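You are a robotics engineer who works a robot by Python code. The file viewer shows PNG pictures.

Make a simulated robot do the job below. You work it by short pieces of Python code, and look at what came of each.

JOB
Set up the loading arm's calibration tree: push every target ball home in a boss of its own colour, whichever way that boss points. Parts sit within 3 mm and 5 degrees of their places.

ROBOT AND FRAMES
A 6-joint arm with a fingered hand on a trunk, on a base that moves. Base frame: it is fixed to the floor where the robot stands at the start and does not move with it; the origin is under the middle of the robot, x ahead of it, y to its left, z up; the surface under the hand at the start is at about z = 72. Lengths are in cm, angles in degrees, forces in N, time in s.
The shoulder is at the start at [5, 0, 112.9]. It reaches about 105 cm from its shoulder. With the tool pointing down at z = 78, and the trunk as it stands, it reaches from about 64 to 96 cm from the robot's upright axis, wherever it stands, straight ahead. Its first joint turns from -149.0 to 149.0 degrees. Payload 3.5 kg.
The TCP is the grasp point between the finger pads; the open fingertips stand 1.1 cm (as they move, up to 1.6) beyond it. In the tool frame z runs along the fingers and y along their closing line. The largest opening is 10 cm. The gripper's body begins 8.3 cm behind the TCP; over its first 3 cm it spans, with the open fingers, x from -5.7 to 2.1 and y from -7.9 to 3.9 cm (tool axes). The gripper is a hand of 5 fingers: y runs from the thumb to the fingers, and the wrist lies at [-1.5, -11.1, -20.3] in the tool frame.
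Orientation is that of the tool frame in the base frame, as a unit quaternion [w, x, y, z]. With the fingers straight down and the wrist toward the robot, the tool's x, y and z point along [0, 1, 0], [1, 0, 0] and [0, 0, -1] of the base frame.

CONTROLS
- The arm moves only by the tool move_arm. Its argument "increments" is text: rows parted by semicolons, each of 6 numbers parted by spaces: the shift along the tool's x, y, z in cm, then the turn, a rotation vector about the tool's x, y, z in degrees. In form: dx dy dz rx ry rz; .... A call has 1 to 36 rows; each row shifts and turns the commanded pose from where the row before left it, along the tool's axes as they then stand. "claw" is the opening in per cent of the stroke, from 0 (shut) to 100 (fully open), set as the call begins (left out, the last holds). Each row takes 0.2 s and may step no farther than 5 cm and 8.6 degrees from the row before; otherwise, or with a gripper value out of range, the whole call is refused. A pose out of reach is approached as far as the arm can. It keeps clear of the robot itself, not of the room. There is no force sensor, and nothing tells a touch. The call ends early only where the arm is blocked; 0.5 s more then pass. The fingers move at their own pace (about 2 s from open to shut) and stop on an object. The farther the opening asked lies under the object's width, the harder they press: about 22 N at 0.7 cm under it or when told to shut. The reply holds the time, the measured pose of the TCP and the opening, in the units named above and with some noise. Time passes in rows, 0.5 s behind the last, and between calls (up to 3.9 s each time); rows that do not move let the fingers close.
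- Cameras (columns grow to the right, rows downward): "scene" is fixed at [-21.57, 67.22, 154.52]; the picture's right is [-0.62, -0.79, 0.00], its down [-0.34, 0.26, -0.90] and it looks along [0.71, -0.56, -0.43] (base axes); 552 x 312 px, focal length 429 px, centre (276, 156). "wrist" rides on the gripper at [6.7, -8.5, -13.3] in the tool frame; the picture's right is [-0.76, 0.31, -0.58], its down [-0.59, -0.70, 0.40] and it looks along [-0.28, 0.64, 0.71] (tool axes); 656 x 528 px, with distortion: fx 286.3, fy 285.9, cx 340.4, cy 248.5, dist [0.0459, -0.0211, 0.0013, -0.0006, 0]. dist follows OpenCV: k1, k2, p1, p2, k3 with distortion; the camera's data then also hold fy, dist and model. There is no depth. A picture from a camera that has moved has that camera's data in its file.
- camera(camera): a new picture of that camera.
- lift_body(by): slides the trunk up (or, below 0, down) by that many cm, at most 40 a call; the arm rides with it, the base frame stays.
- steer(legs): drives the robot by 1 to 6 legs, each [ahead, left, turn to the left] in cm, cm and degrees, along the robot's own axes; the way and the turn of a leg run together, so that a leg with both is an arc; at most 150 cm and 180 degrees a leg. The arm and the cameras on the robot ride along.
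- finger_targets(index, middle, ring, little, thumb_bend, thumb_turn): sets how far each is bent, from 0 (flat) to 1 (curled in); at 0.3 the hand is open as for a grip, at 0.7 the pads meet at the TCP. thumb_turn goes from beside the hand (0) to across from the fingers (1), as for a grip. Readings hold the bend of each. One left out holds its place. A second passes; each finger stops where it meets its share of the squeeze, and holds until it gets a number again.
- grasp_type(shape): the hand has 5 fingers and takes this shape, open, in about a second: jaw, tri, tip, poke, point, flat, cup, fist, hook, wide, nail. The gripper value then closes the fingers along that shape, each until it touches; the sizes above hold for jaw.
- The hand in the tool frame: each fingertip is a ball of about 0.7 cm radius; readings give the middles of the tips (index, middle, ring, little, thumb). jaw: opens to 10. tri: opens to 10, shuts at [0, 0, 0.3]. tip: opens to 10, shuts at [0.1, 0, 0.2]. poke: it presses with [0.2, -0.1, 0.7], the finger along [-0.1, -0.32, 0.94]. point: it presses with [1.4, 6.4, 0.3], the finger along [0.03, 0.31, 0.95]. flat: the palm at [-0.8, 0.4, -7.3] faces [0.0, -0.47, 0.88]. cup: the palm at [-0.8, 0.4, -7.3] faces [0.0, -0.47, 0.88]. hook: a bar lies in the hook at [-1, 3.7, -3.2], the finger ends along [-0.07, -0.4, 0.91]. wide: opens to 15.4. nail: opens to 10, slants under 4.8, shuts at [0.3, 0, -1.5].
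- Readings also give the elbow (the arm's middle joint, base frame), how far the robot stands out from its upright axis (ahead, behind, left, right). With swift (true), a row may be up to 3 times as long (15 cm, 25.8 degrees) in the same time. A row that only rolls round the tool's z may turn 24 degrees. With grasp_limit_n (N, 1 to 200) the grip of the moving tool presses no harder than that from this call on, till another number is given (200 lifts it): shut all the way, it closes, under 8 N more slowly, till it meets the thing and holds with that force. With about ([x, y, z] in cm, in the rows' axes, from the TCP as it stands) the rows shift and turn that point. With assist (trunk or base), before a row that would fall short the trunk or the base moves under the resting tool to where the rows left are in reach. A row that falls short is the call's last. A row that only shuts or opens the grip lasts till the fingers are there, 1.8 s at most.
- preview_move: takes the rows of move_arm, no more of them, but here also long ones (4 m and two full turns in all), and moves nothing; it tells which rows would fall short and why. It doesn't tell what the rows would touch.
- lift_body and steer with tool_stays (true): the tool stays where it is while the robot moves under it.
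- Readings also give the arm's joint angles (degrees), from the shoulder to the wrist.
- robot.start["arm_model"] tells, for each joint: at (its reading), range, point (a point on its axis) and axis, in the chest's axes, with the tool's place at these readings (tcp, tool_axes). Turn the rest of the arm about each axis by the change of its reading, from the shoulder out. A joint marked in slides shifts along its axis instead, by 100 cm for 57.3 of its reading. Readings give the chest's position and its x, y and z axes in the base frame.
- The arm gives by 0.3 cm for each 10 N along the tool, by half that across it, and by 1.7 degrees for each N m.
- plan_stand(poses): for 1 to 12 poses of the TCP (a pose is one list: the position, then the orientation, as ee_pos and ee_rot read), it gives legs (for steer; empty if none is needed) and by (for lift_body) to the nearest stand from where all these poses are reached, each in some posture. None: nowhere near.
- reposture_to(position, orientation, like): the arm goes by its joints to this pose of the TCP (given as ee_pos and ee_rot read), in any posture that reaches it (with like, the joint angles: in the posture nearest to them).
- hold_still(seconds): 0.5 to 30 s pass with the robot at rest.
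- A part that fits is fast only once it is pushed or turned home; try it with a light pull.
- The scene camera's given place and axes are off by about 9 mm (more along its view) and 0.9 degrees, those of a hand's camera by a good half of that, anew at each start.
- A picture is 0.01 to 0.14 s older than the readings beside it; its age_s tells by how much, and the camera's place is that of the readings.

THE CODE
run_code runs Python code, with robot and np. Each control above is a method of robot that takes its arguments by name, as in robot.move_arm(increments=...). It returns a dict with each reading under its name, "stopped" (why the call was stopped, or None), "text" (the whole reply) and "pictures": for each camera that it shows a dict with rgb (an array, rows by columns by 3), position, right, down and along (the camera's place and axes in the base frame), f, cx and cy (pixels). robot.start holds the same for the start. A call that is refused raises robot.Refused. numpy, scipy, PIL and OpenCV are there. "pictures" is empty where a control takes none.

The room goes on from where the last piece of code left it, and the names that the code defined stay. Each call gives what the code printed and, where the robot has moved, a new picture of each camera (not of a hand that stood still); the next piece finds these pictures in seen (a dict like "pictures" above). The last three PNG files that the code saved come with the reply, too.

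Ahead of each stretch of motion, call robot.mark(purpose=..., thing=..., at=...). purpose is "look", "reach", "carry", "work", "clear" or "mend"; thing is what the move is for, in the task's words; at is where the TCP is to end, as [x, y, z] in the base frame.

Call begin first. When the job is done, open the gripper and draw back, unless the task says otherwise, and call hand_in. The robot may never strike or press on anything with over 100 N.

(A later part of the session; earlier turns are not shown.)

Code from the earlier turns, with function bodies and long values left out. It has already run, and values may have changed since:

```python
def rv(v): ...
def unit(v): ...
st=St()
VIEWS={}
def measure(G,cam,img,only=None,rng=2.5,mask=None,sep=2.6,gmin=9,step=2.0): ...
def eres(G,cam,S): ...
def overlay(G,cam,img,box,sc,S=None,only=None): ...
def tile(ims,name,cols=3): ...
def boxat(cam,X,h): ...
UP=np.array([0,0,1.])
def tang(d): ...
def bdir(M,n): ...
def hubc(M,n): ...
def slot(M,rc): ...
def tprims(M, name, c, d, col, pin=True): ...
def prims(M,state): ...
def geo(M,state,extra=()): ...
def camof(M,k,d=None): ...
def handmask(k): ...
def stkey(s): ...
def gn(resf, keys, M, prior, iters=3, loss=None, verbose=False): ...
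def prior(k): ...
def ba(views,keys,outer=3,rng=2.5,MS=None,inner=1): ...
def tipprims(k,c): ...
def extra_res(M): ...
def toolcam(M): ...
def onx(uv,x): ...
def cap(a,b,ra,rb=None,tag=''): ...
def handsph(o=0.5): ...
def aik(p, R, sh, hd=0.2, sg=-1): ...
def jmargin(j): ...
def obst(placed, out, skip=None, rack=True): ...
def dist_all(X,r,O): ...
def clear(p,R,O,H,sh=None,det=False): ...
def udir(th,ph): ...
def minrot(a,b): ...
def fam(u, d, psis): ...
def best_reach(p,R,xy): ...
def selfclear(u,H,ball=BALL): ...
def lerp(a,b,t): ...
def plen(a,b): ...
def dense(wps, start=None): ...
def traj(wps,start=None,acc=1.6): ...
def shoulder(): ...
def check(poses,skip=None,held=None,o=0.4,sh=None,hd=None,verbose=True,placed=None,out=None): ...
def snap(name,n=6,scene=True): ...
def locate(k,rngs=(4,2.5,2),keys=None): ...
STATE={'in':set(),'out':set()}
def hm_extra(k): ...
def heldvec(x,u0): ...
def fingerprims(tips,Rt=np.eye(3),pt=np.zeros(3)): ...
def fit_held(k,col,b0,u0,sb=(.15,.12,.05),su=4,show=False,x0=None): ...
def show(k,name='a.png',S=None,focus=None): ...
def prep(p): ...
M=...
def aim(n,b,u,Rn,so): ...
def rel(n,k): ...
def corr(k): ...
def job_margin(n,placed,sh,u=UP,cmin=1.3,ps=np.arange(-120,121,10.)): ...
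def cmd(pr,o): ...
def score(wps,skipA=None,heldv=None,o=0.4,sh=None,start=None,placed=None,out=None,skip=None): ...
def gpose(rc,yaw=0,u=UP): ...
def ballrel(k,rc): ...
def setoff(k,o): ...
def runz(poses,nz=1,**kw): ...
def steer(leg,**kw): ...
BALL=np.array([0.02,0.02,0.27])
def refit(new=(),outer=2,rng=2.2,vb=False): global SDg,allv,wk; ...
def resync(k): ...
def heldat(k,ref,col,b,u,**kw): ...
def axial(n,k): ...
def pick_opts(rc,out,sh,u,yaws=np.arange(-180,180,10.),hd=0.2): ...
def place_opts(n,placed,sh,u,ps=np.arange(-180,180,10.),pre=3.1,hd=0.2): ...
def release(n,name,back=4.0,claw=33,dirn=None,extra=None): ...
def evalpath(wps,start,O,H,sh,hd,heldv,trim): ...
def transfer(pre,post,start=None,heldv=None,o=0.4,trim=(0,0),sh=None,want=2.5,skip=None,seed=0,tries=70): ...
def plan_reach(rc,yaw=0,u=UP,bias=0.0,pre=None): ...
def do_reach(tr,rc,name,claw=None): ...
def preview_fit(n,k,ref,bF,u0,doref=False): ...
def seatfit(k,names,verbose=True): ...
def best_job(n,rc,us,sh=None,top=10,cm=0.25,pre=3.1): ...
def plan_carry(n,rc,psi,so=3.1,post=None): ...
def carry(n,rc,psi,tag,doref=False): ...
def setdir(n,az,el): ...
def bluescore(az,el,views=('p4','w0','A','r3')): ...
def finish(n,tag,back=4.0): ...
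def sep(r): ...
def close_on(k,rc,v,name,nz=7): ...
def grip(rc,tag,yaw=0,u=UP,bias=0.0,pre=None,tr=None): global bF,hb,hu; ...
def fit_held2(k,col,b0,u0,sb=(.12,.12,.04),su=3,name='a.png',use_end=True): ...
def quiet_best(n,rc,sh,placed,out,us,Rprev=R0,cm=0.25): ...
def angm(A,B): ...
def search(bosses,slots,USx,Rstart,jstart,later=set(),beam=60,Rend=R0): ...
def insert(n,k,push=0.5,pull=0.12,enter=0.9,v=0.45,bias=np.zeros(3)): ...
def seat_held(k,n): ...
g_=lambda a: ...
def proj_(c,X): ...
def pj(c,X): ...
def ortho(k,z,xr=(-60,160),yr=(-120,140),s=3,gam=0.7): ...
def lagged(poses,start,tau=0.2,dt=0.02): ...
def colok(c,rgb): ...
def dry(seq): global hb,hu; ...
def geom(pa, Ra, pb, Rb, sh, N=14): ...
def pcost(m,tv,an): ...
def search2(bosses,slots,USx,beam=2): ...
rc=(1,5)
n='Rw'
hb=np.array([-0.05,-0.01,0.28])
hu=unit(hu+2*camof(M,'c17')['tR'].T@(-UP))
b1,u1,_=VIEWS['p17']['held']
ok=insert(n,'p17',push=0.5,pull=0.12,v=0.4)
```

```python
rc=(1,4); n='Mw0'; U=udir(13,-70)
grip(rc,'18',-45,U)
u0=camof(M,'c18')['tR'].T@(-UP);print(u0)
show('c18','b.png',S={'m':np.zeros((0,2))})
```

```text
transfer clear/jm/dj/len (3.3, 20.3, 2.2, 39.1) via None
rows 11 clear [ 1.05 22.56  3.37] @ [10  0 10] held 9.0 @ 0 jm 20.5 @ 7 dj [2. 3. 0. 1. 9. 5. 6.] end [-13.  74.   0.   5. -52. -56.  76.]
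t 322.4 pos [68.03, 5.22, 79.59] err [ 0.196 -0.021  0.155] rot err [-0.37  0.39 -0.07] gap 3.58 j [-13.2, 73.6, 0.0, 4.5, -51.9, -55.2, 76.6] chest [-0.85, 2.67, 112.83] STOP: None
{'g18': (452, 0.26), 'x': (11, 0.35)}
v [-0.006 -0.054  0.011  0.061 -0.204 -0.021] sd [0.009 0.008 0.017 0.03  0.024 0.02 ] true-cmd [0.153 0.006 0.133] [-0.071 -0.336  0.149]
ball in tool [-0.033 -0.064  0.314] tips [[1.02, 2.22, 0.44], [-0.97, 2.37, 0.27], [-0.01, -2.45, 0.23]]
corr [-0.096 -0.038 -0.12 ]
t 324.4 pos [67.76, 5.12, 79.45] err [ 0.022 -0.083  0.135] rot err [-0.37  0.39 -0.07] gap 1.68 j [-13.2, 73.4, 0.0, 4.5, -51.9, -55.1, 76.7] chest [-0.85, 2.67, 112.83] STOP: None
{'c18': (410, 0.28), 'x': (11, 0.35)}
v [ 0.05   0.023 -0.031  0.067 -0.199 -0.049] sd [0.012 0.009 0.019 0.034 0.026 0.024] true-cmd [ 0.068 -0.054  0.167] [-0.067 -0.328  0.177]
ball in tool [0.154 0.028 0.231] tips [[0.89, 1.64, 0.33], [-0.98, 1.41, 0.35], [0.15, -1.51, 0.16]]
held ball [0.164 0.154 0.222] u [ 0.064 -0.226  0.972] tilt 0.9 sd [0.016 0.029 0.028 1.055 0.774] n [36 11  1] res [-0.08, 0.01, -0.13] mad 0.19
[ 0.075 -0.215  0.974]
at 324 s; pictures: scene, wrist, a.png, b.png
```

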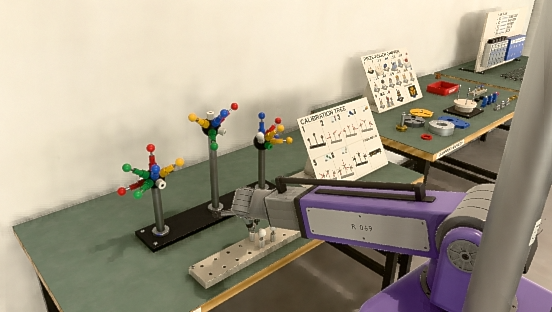

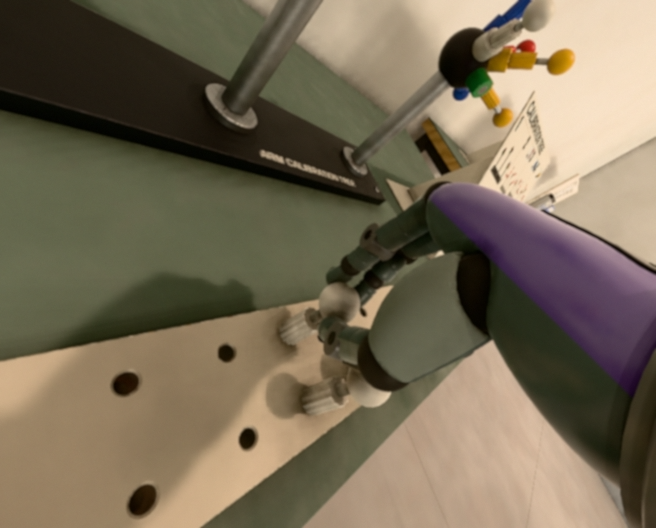

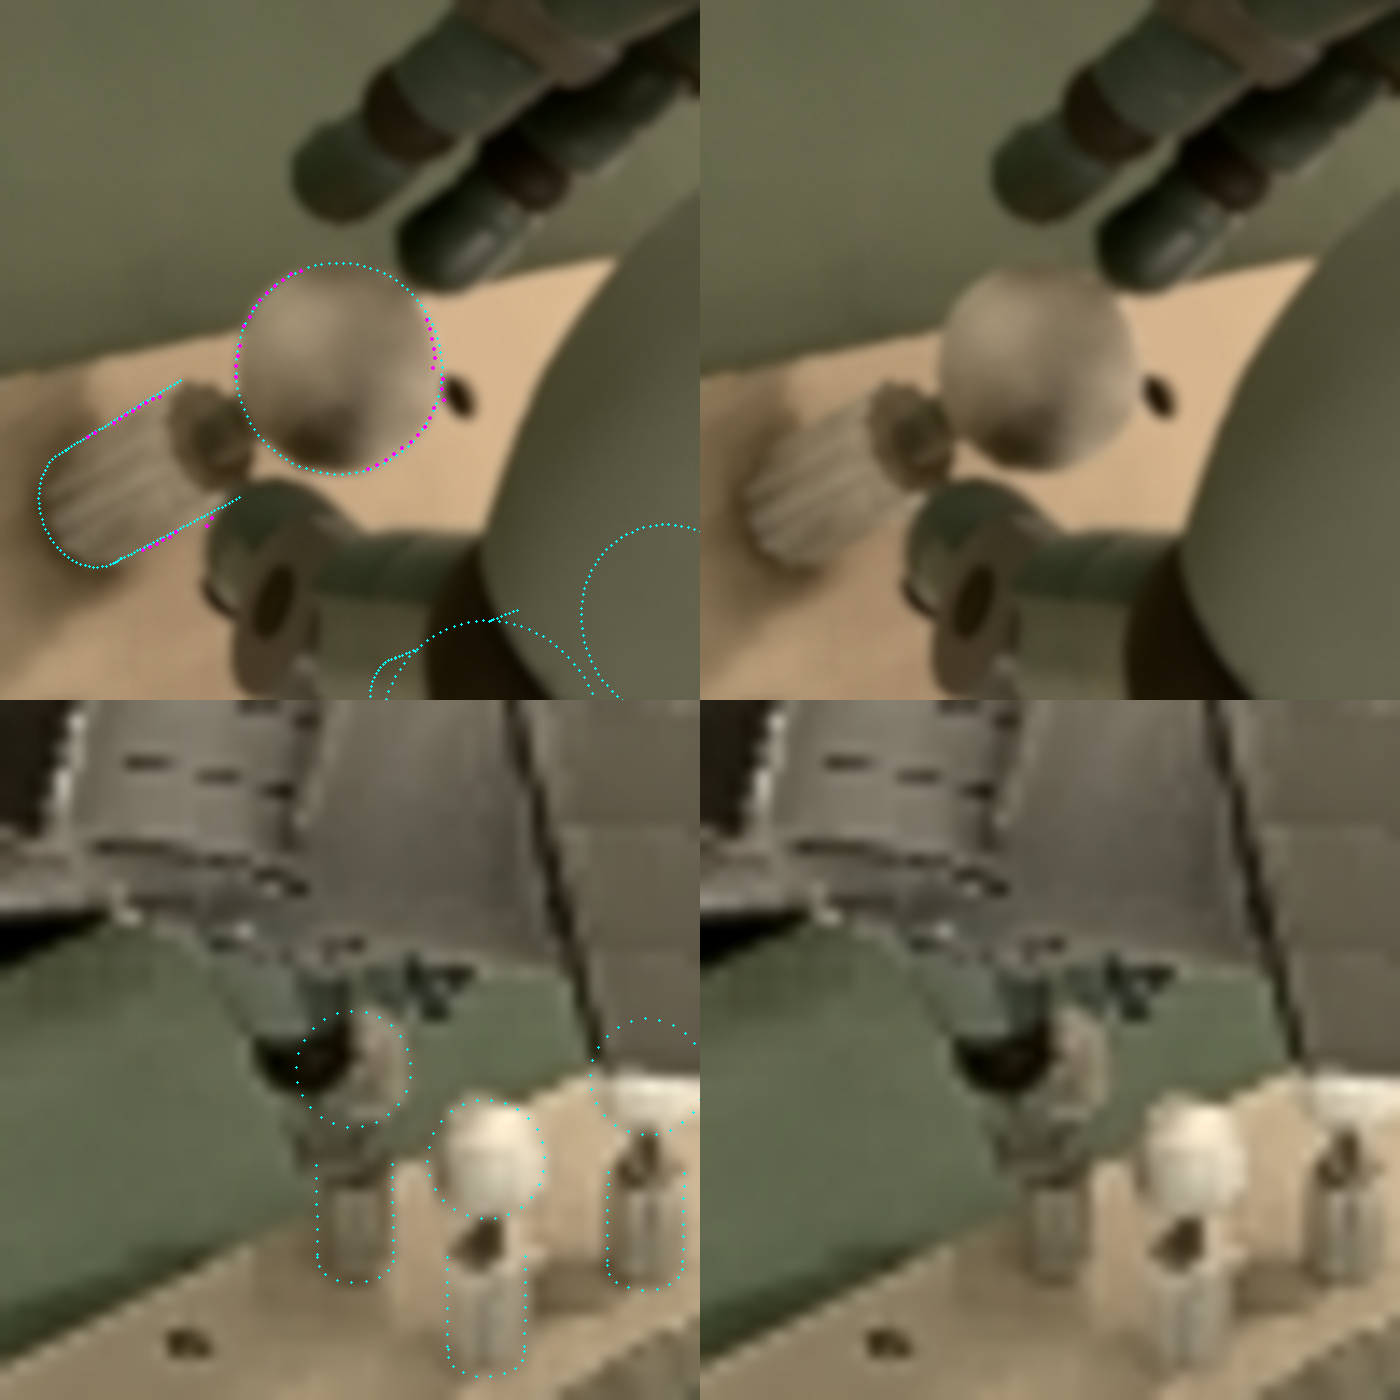

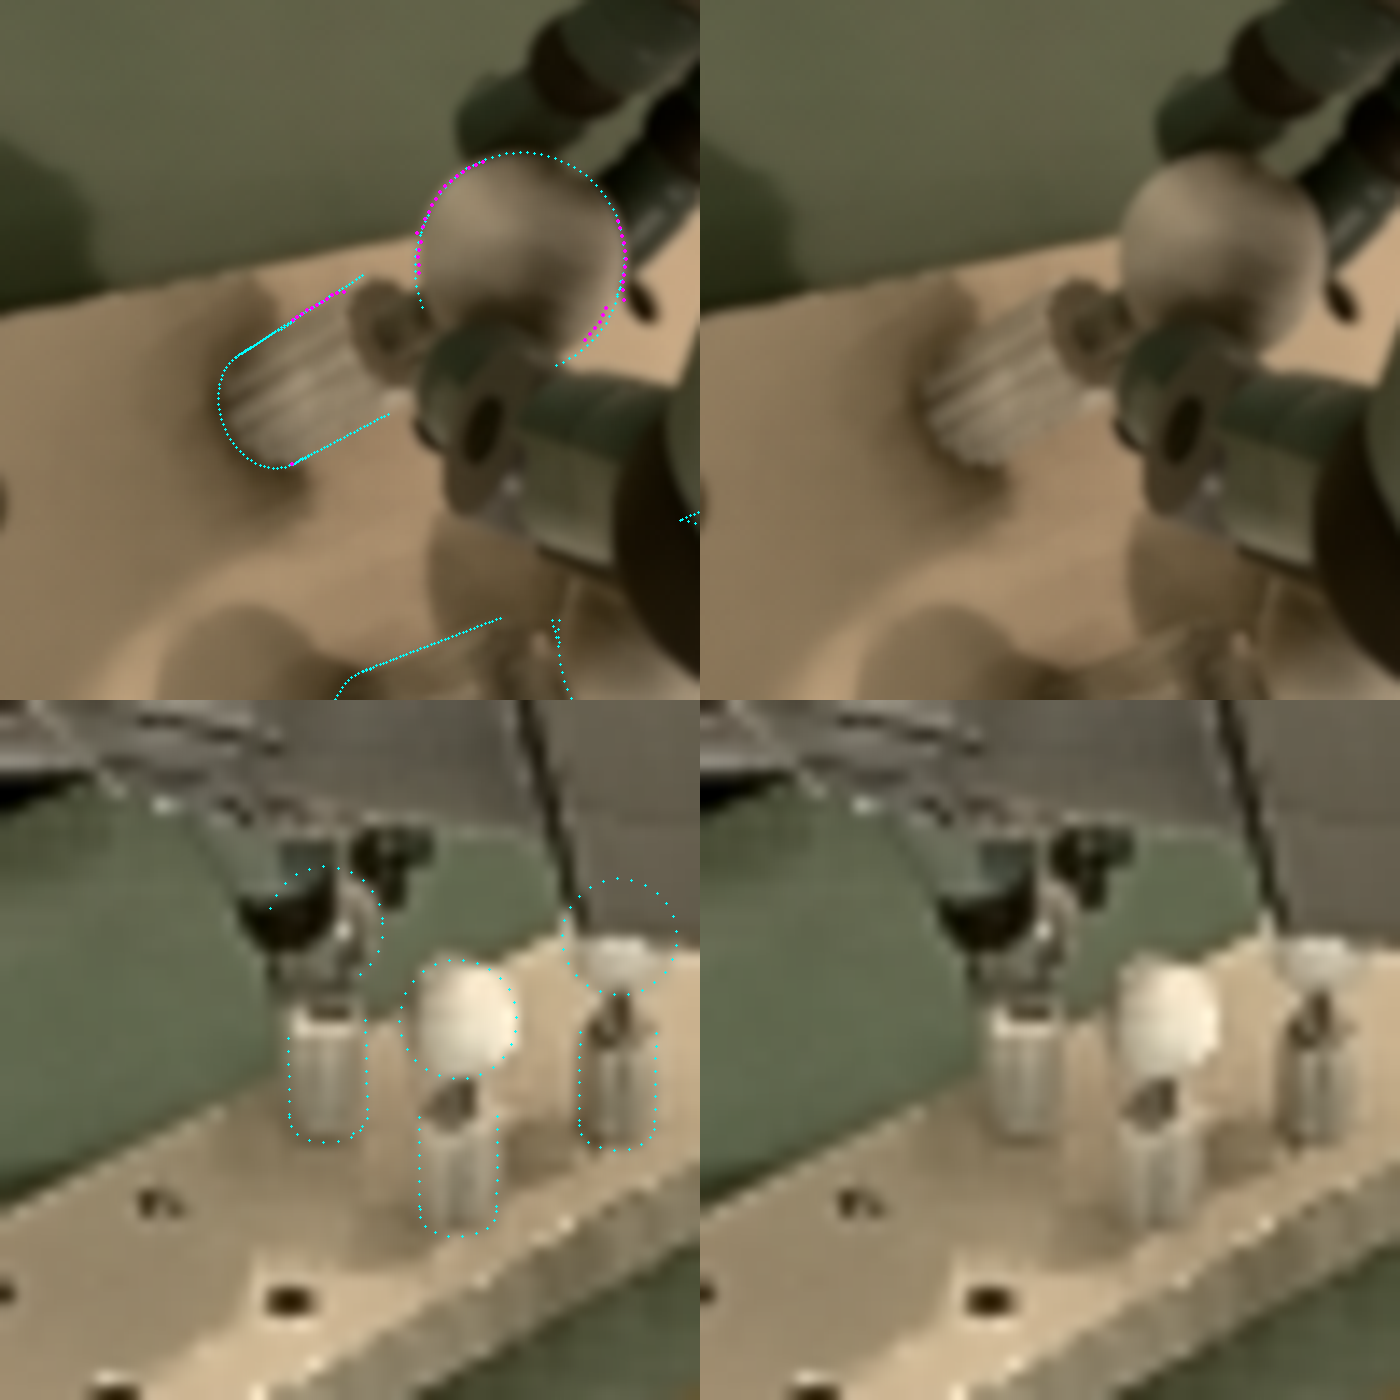

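```python
carry(n,rc,22,'18')
b1,u1,_=VIEWS['p18']['held']
b2,u2=fit_held2('p18','w',b1,u1,su=1.5,name='b.png');rel(n,'p18')
```

```text
transfer clear/jm/dj/len (2.6, 15.5, 2.4, 67.4) via [ -0.1  13.1   9.3  -7.    0.4 -32.2   0.2]
rows 17 clear [ 1.08 36.41  4.33] @ [0 0 0] held 0.71 @ 16 jm 15.6 @ 15 dj [3. 4. 0. 2. 7. 9. 9.] end [ -6. 107.   0.  16. -27. -64.  29.]
t 328.2 pos [90.44, 4.59, 117.17] err [-0.118  0.002  0.129] rot err [-0.12  0.08  0.01] gap 1.65 j [-5.8, 106.7, 0.0, 15.7, -26.8, -63.7, 29.6] chest [-0.79, 2.66, 112.83] STOP: None
[[1.0, 1.6, 0.41], [-0.98, 1.41, 0.35], [-2.24, -1.97, -5.43], [-3.14, -1.68, -6.23], [-0.01, -1.64, 0.21]]
{'p18': (712, 0.27), 'x': (11, 0.35)}
v [ 0.029  0.187  0.115  0.09  -0.031  0.026] sd [0.004 0.004 0.01  0.017 0.016 0.018] true-cmd [ 0.084 -0.055  0.058] [ 0.04  -0.053 -0.026]
held ball [0.241 0.134 0.199] u [ 0.054 -0.223  0.973] tilt 0.6 sd [0.017 0.024 0.033 0.218 0.234] n [50 37 23] res [-0.1, -0.09, -0.04] mad 0.18
{'p18': (710, 0.27), 'x': (11, 0.35)}
v [ 0.03   0.187  0.116  0.09  -0.031  0.025] sd [0.004 0.004 0.01  0.017 0.016 0.018] true-cmd [ 0.084 -0.055  0.057] [ 0.039 -0.052 -0.024]
tip axial/lateral(tool) (np.float64(1.63), array([-0.02, -0.06, -0.01]))  ball (np.float64(8.13), array([ 0.03, -0.1 , -0.03])) angle 0.6
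held2 ball [0.255 0.114 0.168] u [ 0.056 -0.225  0.973] tilt 0.1 sd [0.016 0.023 0.031 0.433 0.383] off [-0.131 -0.117] e [-0.024] n 113 [13 20  5]
tip axial/lateral(tool) (np.float64(1.65), array([ 0.01, -0.1 , -0.02]))  ball (np.float64(8.15), array([ 0.05, -0.13, -0.03])) angle 0.5
at 328 s; pictures: scene, wrist, a.png, b.png
```

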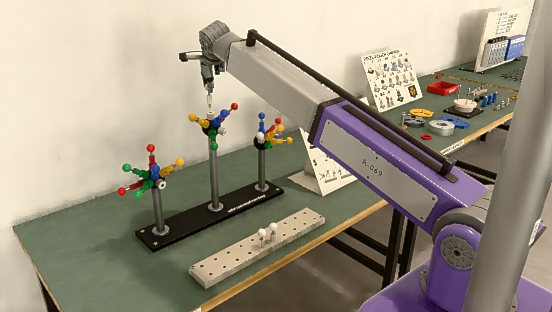

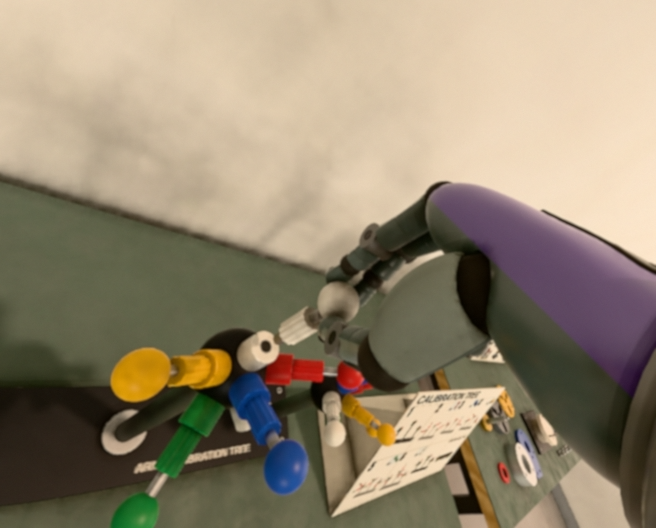

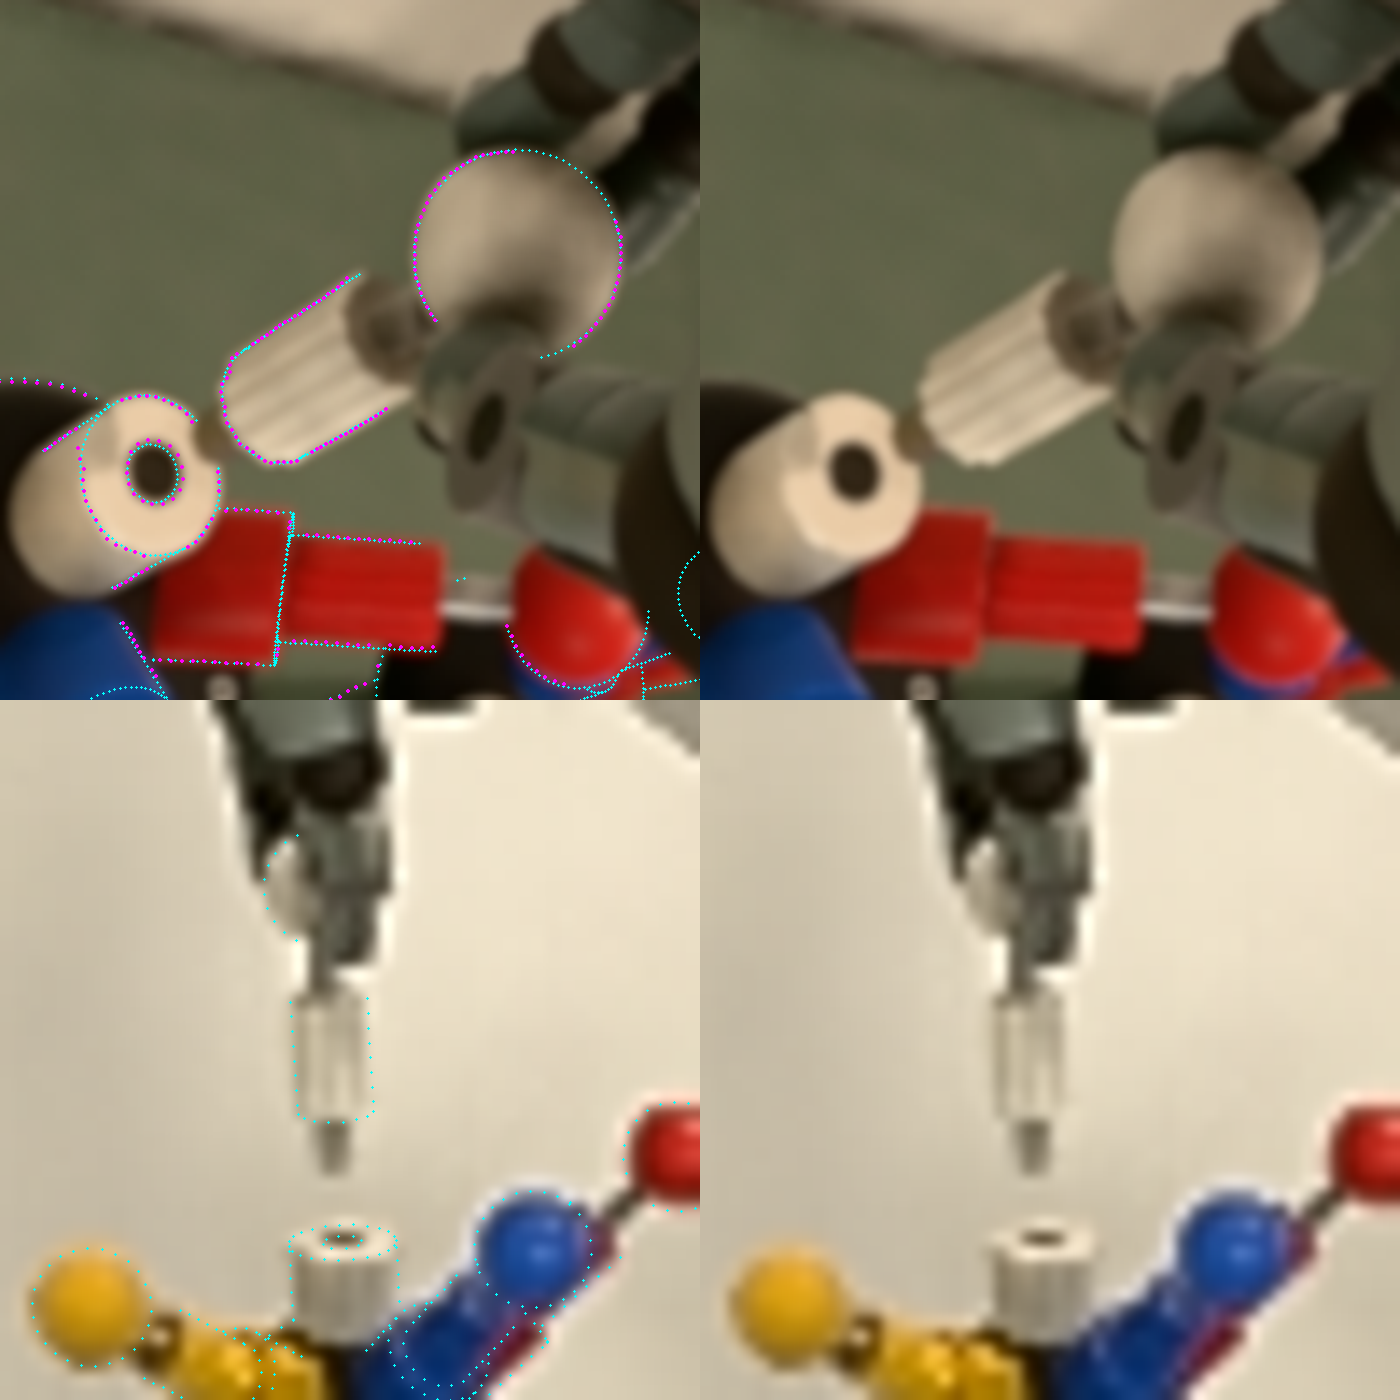

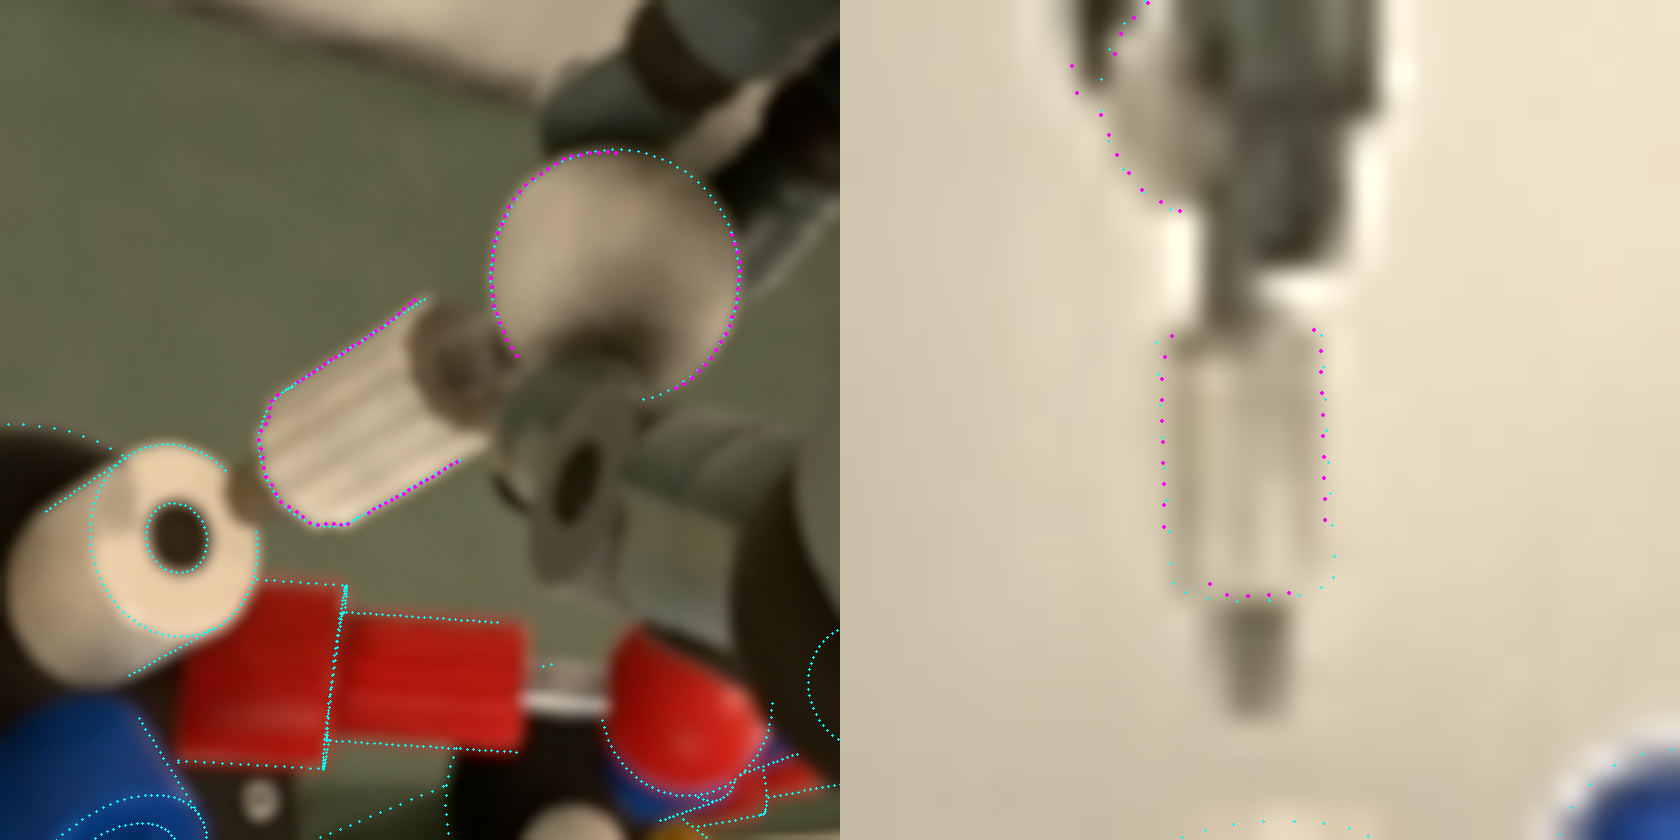

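```python
ok=insert(n,'p18',push=0.5,pull=0.12,v=0.45,bias=np.array([0.05,0,0]));print(ok)
if 'hp18' in VIEWS:
    o=seat_held('hp18',n)
    if ok or abs(o[n][0])<0.08:
        release(n,'r18');seatfit('r18_s',[n,'Rw','Mg'])
```

```text
t 330.2 pos [90.64, 4.4, 115.05] err [ 0.011 -0.046  0.223] rot err [-0.07 -0.17 -0.05] gap 1.52 j [-5.6, 105.2, 0.0, 15.5, -26.7, -62.6, 30.1] chest [-0.78, 2.66, 112.83] STOP: None
{'ip18': (719, 0.29), 'x': (11, 0.35)}
v [-0.018  0.056  0.155  0.093 -0.045  0.042] sd [0.003 0.003 0.008 0.017 0.015 0.018] true-cmd [ 0.083 -0.105  0.086] [-0.186  0.105 -0.042]
held ball [0.257 0.081 0.14 ] u [ 0.06  -0.206  0.977] tilt 1.1 sd [0.025 0.034 0.051 0.257 0.274] n [48 37 21] res [0.0, -0.03, 0.08] mad 0.14
tip axial/lateral(tool) (np.float64(-0.51), array([-0.1 ,  0.1 ,  0.03]))  ball (np.float64(5.98), array([-0.09, -0.02,  0.  ])) angle 1.1
give 0.09 standoff 0.95 lat 0.10
t 332.0 pos [90.64, 4.52, 114.06] err [0.016 0.073 0.067] rot err [-0.07 -0.17 -0.05] gap 1.52 j [-5.6, 104.5, 0.0, 15.4, -26.9, -61.9, 30.5] chest [-0.79, 2.67, 112.82] STOP: None
{'hp18': (714, 0.3), 'x': (11, 0.35)}
v [-0.05   0.115  0.086  0.056 -0.015  0.007] sd [0.003 0.003 0.008 0.015 0.014 0.017] true-cmd [ 0.117 -0.027  0.012] [-0.179  0.065  0.001]
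held ball [0.256 0.081 0.155] u [ 0.057 -0.221  0.974] tilt 0.2 sd [0.024 0.032 0.05  0.318 0.303] n [50 34 10] res [-0.01, -0.02, 0.67] mad 0.15
SEAT standoff 0.03 lat 0.02 tips [[0.85, 1.65, 0.45], [-1.01, 1.32, 0.33], [-2.35, -1.94, -5.5], [-3.14, -1.68, -6.23], [-0.01, -1.64, 0.21]]
True
seat Mw0 axial 0.03 lateral 0.01 sd 0.06 n 26
rows 3 clear [ 3.99 37.48 38.78] @ [0 0 0] held 9.0 @ 0 jm 15.5 @ 2 dj [0. 1. 0. 0. 0. 1. 1.] end [ -6. 107.   0.  16. -26. -65.  29.]
t 334.2 pos [90.73, 4.45, 118.21] err [0.084 0.007 0.218] rot err [ 0.03 -0.11 -0.05] gap 3.38 j [-5.6, 107.4, 0.0, 16.1, -26.2, -64.7, 28.9] chest [-0.8, 2.66, 112.83] STOP: None
[[0.92, 2.48, 0.41], [-0.94, 2.29, 0.25], [-2.28, -1.66, -4.07], [-3.32, -1.56, -4.85], [-0.05, -2.53, 0.2]]
{'r18': (742, 0.27), 'x': (11, 0.35)}
v [-0.027  0.052  0.245  0.139 -0.107  0.007] sd [0.004 0.004 0.009 0.017 0.016 0.018] true-cmd [ 0.164 -0.071 -0.008] [-0.137  0.238 -0.02 ]
seat Mw0 axial 0.03 lateral 0.01 sd 0.06 n 90
seat Mw0 axial 0.19 lateral 0.01 sd 0.14 n 19
seat Rw axial -0.19 lateral 0.01 sd 0.40 n 19
seat Mg axial -0.02 lateral 0.01 sd 0.21 n 17
at 334 s; pictures: scene, wrist, a.png
```

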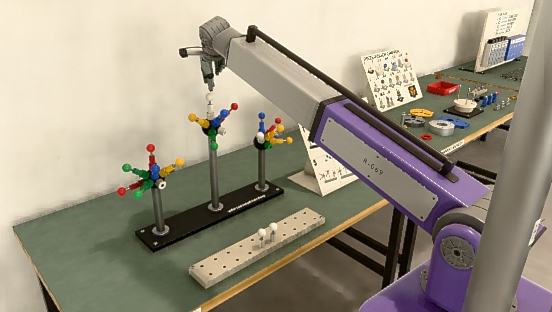

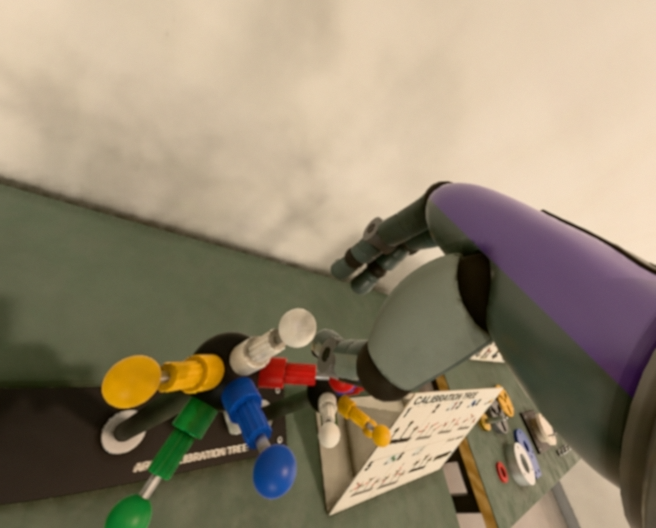

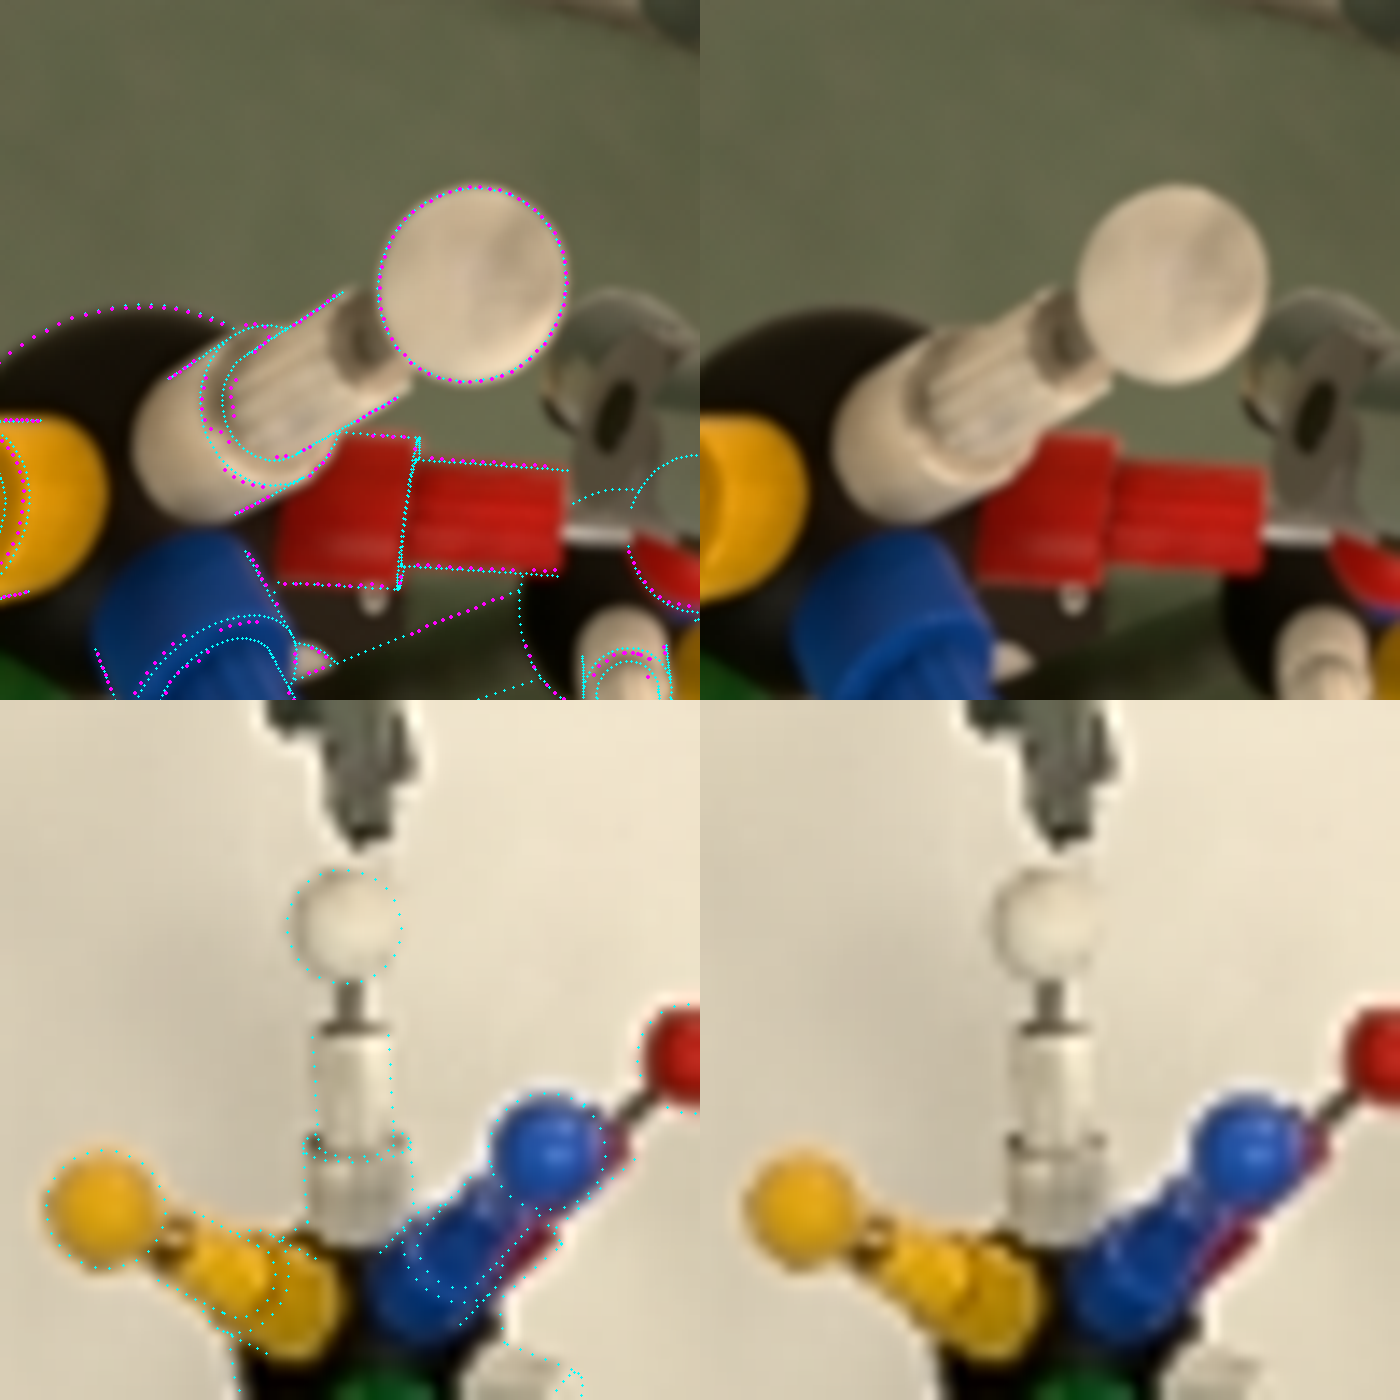

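```python
def transfer(pre,post,start=None,heldv=None,o=0.4,trim=(0,0),sh=None,want=2.5,skip=None,seed=0,tries=90,wm=8.0):
    start=(st.p,st.R) if start is None else start;sh=shoulder() if sh is None else sh;hd=st.last['robot x, y, heading'][2]
    O=obst(STATE['in'],STATE['out'],skip);H=handsph(o);a=pre[-1][:2] if pre else start;b=post[0][:2]
    def mk(x):
        if x is None: return pre+post
        m=lerp(a,b,x[6]);return pre+[(m[0]+x[:3],rv(x[3:6])@m[1],4.4,12)]+post
    def cost(x):
        c,m,dj,L=evalpath(mk(x),start,O,H,sh,hd,heldv,trim);return L+60*max(0,want-c)+6*max(0,2.0-m)+2*max(0,wm-m)+5*max(0,dj-5),(round(float(c),1),round(float(m),1),round(float(dj),1),round(float(L),1))
    bc,info=cost(None);bx=None
    if bc>info[3]+1:
        rs=np.random.RandomState(seed);x=np.r_[np.zeros(6),.5];cx=cost(x)[0];sg=np.array([5,4,4,10,10,10,.12])
        for i in range(tries):
            y=x+sg*rs.randn(7)*(1 if i<tries*.5 else .4);y[6]=np.clip(y[6],.15,.85);cy,iy=cost(y)
            if cy<cx: x,cx=y,cy
            if cy<bc: bc,bx,info=cy,y,iy
    print('transfer clear/jm/dj/len',info,'via',None if bx is None else bx.round(1))
    return traj(mk(bx),start)
def plan_carry(n,rc,psi,so=3.1,post=None,fw=1.5):
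    d=bdir(M,n);R1=fam(hu,-d,np.array([float(psi)]))[0];p1,R1=cmd(aim(n,hb,hu,R1,so),'tree');p0=st.p.copy();STATE['out'].add(rc)
    tr=transfer([(p0+[0,0,2.2],st.R,1.2,0),(p0+[fw,0,9.5],st.R,3.5,(3,8))],[(p1+d*3.5,R1,4.4,(6,3)),(p1,R1,2.2,0)] if post is None else post(p1,R1),heldv=(hb,hu),o=0,trim=(8,3))
    cc=check(tr,held=(hb,hu),o=0);return tr,cc
BALL[:]=[0.03,0.01,0.2]
dry([((0,5),'Lw',(15,45),-35,0),((0,4),'Mw1',(0,0),-80,120)])
dry([((0,5),'Lw',(15,45),-35,0),((0,4),'Mw1',(0,0),40,-55)])
dry([((0,4),'Mw1',(0,0),35,-55),((0,5),'Lw',(0,0),60,-75)])
dry([((0,4),'Mw1',(0,0),35,-55),((0,5),'Lw',(13,135),40,-40)])
dry([((0,4),'Mw1',(0,0),35,-55),((0,5),'Lw',(13,180),40,-40)])
Bw=search2(['Mw1','Lw'],[(0,4),(0,5)],[(0,0),(13,-90),(13,-135),(13,0),(13,45),(13,90),(13,135),(13,180),(13,-45),(20,0),(20,45),(20,90)],beam=3)
for e in Bw[:2]: print(round(e[0],1));dry(e[5])
```

```text
(0, 5) Lw (15, 45) -35 0 | reach 16 [ 1.7 18.1] dj 6.0 | carry 18 [ 2.   0.9 11.5] dj 19.0 end [ -26.   63.    0.    9. -142.  -66.  157.]
(0, 4) Mw1 (0, 0) -80 120 | reach 17 [ 2.3 16.1] dj 10.0 | carry 20 [ 4.8  0.9 14.6] dj 11.0 end [ 13.  82.   0.   5.  68. -31.  79.]

(0, 5) Lw (15, 45) -35 0 | reach 16 [ 1.7 18.1] dj 6.0 | carry 18 [ 2.   0.9 11.5] dj 19.0 end [ -26.   63.    0.    9. -142.  -66.  157.]
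(0, 4) Mw1 (0, 0) 40 -55 | reach 18 [ 1.6 10.1] dj 32.0 | carry 19 [ 4.8  0.9 14. ] dj 11.0 end [  17.   68.    0.   14.  141.  -93. -151.]

(0, 4) Mw1 (0, 0) 35 -55 | reach 15 [ 1.9 12.9] dj 12.0 | carry 19 [ 2.   0.9 11.3] dj 11.0 end [  17.   68.    0.   14.  141.  -93. -151.]
(0, 5) Lw (0, 0) 60 -75 | reach 18 [ 2.7 22.3] dj 9.0 | carry 20 [ 4.7  0.9 -9.9] dj 179.0 end [-10.  65.   0.   6. 141. -49. 140.]

(0, 4) Mw1 (0, 0) 35 -55 | reach 15 [ 1.9 12.9] dj 12.0 | carry 19 [ 2.   0.9 11.3] dj 11.0 end [  17.   68.    0.   14.  141.  -93. -151.]
(0, 5) Lw (13, 135) 40 -40 | reach 20 [ 2.7 22.4] dj 9.0 | carry 19 [  4.4   0.9 -13.8] dj 196.0 end [-13.  65.   0.   6. 156. -45. 155.]

(0, 4) Mw1 (0, 0) 35 -55 | reach 15 [ 1.9 12.9] dj 12.0 | carry 19 [ 2.   0.9 11.3] dj 11.0 end [  17.   68.    0.   14.  141.  -93. -151.]
(0, 5) Lw (13, 180) 40 -40 | reach 19 [ 2.7 22.5] dj 9.0 | carry 19 [  4.7   0.9 -13.3] dj 236.0 end [ -9.  65.   0.   7. 140. -53. 165.]

8.4
(0, 5) Lw (20, 0) -40 0 | reach 16 [ 1.1 17.4] dj 7.0 | carry 18 [ 1.5  0.9 10.5] dj 12.0 end [ -30.   64.    0.   11. -129.  -81.  156.]
(0, 4) Mw1 (0, 0) -80 120 | reach 16 [ 2.6 16.9] dj 9.0 | carry 20 [ 4.8  0.9 14.6] dj 11.0 end [ 13.  82.   0.   5.  68. -31.  79.]

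8.9
(0, 5) Mw1 (13, 0) -40 90 | reach 16 [ 1.3 17.6] dj 9.0 | carry 21 [ 1.6  0.9 18.3] dj 8.0 end [ 13.  83.   0.   5.  63. -32.  61.]
(0, 4) Lw (13, 45) -70 0 | reach 18 [ 2.6 21.9] dj 10.0 | carry 19 [ 3.6  0.9 13.2] dj 11.0 end [ -25.   62.    0.    9. -145.  -67.  159.]
at 334 s; pictures: none, as the robot has not moved
```

```python
rc=(0,5); n='Lw'; U=udir(20,0)
grip(rc,'19',-36,U)
u0=camof(M,'c19')['tR'].T@(-UP);print(u0)
show('c19','b.png',S={'m':np.zeros((0,2))})
```

```text
transfer clear/jm/dj/len (2.5, 15.5, 1.4, 63.7) via [ -5.7   7.7   2.5  -8.1 -29.4  16.6   0.2]
rows 16 clear [ 1.36 32.79  3.53] @ [15 15 15] held 9.0 @ 0 jm 19.8 @ 0 dj [2. 3. 0. 3. 6. 7. 4.] end [ -9.  76.   0.   4. -42. -63.  49.]
t 338.3 pos [63.82, 0.22, 79.38] err [ 0.058 -0.103  0.048] rot err [-0.41  0.17  0.1 ] gap 3.38 j [-8.7, 75.5, 0.0, 4.2, -42.4, -62.5, 49.8] chest [-0.85, 2.66, 112.83] STOP: None
{'g19': (454, 0.26), 'x': (11, 0.35)}
v [ 0.038 -0.109 -0.059 -0.039  0.016 -0.125] sd [0.005 0.009 0.015 0.028 0.02  0.014] true-cmd [-0.005  0.002  0.09 ] [-0.063 -0.448  0.175]
ball in tool [0.097 0.142 0.131] tips [[0.92, 2.48, 0.41], [-0.94, 2.29, 0.25], [-0.05, -2.53, 0.2]]
corr [0.158 0.004 0.043]
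t 340.2 pos [64.07, 0.29, 79.42] err [ 0.15  -0.037  0.045] rot err [-0.41  0.17  0.1 ] gap 1.74 j [-8.6, 75.6, 0.0, 4.4, -42.3, -62.5, 49.6] chest [-0.84, 2.66, 112.83] STOP: None
{'c19': (450, 0.24), 'x': (11, 0.35)}
v [-0.07  -0.059  0.024 -0.071  0.018 -0.127] sd [0.005 0.008 0.016 0.03  0.021 0.014] true-cmd [ 0.061 -0.069  0.047] [-0.077 -0.475  0.187]
ball in tool [ 0.04  -0.084  0.151] tips [[0.88, 1.51, 0.42], [-0.84, 1.44, 0.25], [-0.01, -1.7, 0.24]]
held ball [0.03  0.039 0.158] u [0.338 0.001 0.941] tilt 0.2 sd [0.017 0.034 0.029 1.382 0.969] n [28  7  0] res [0.19, 0.74, None] mad 0.49
[ 0.341 -0.002  0.94 ]
at 340 s; pictures: scene, wrist, a.png, b.png
```

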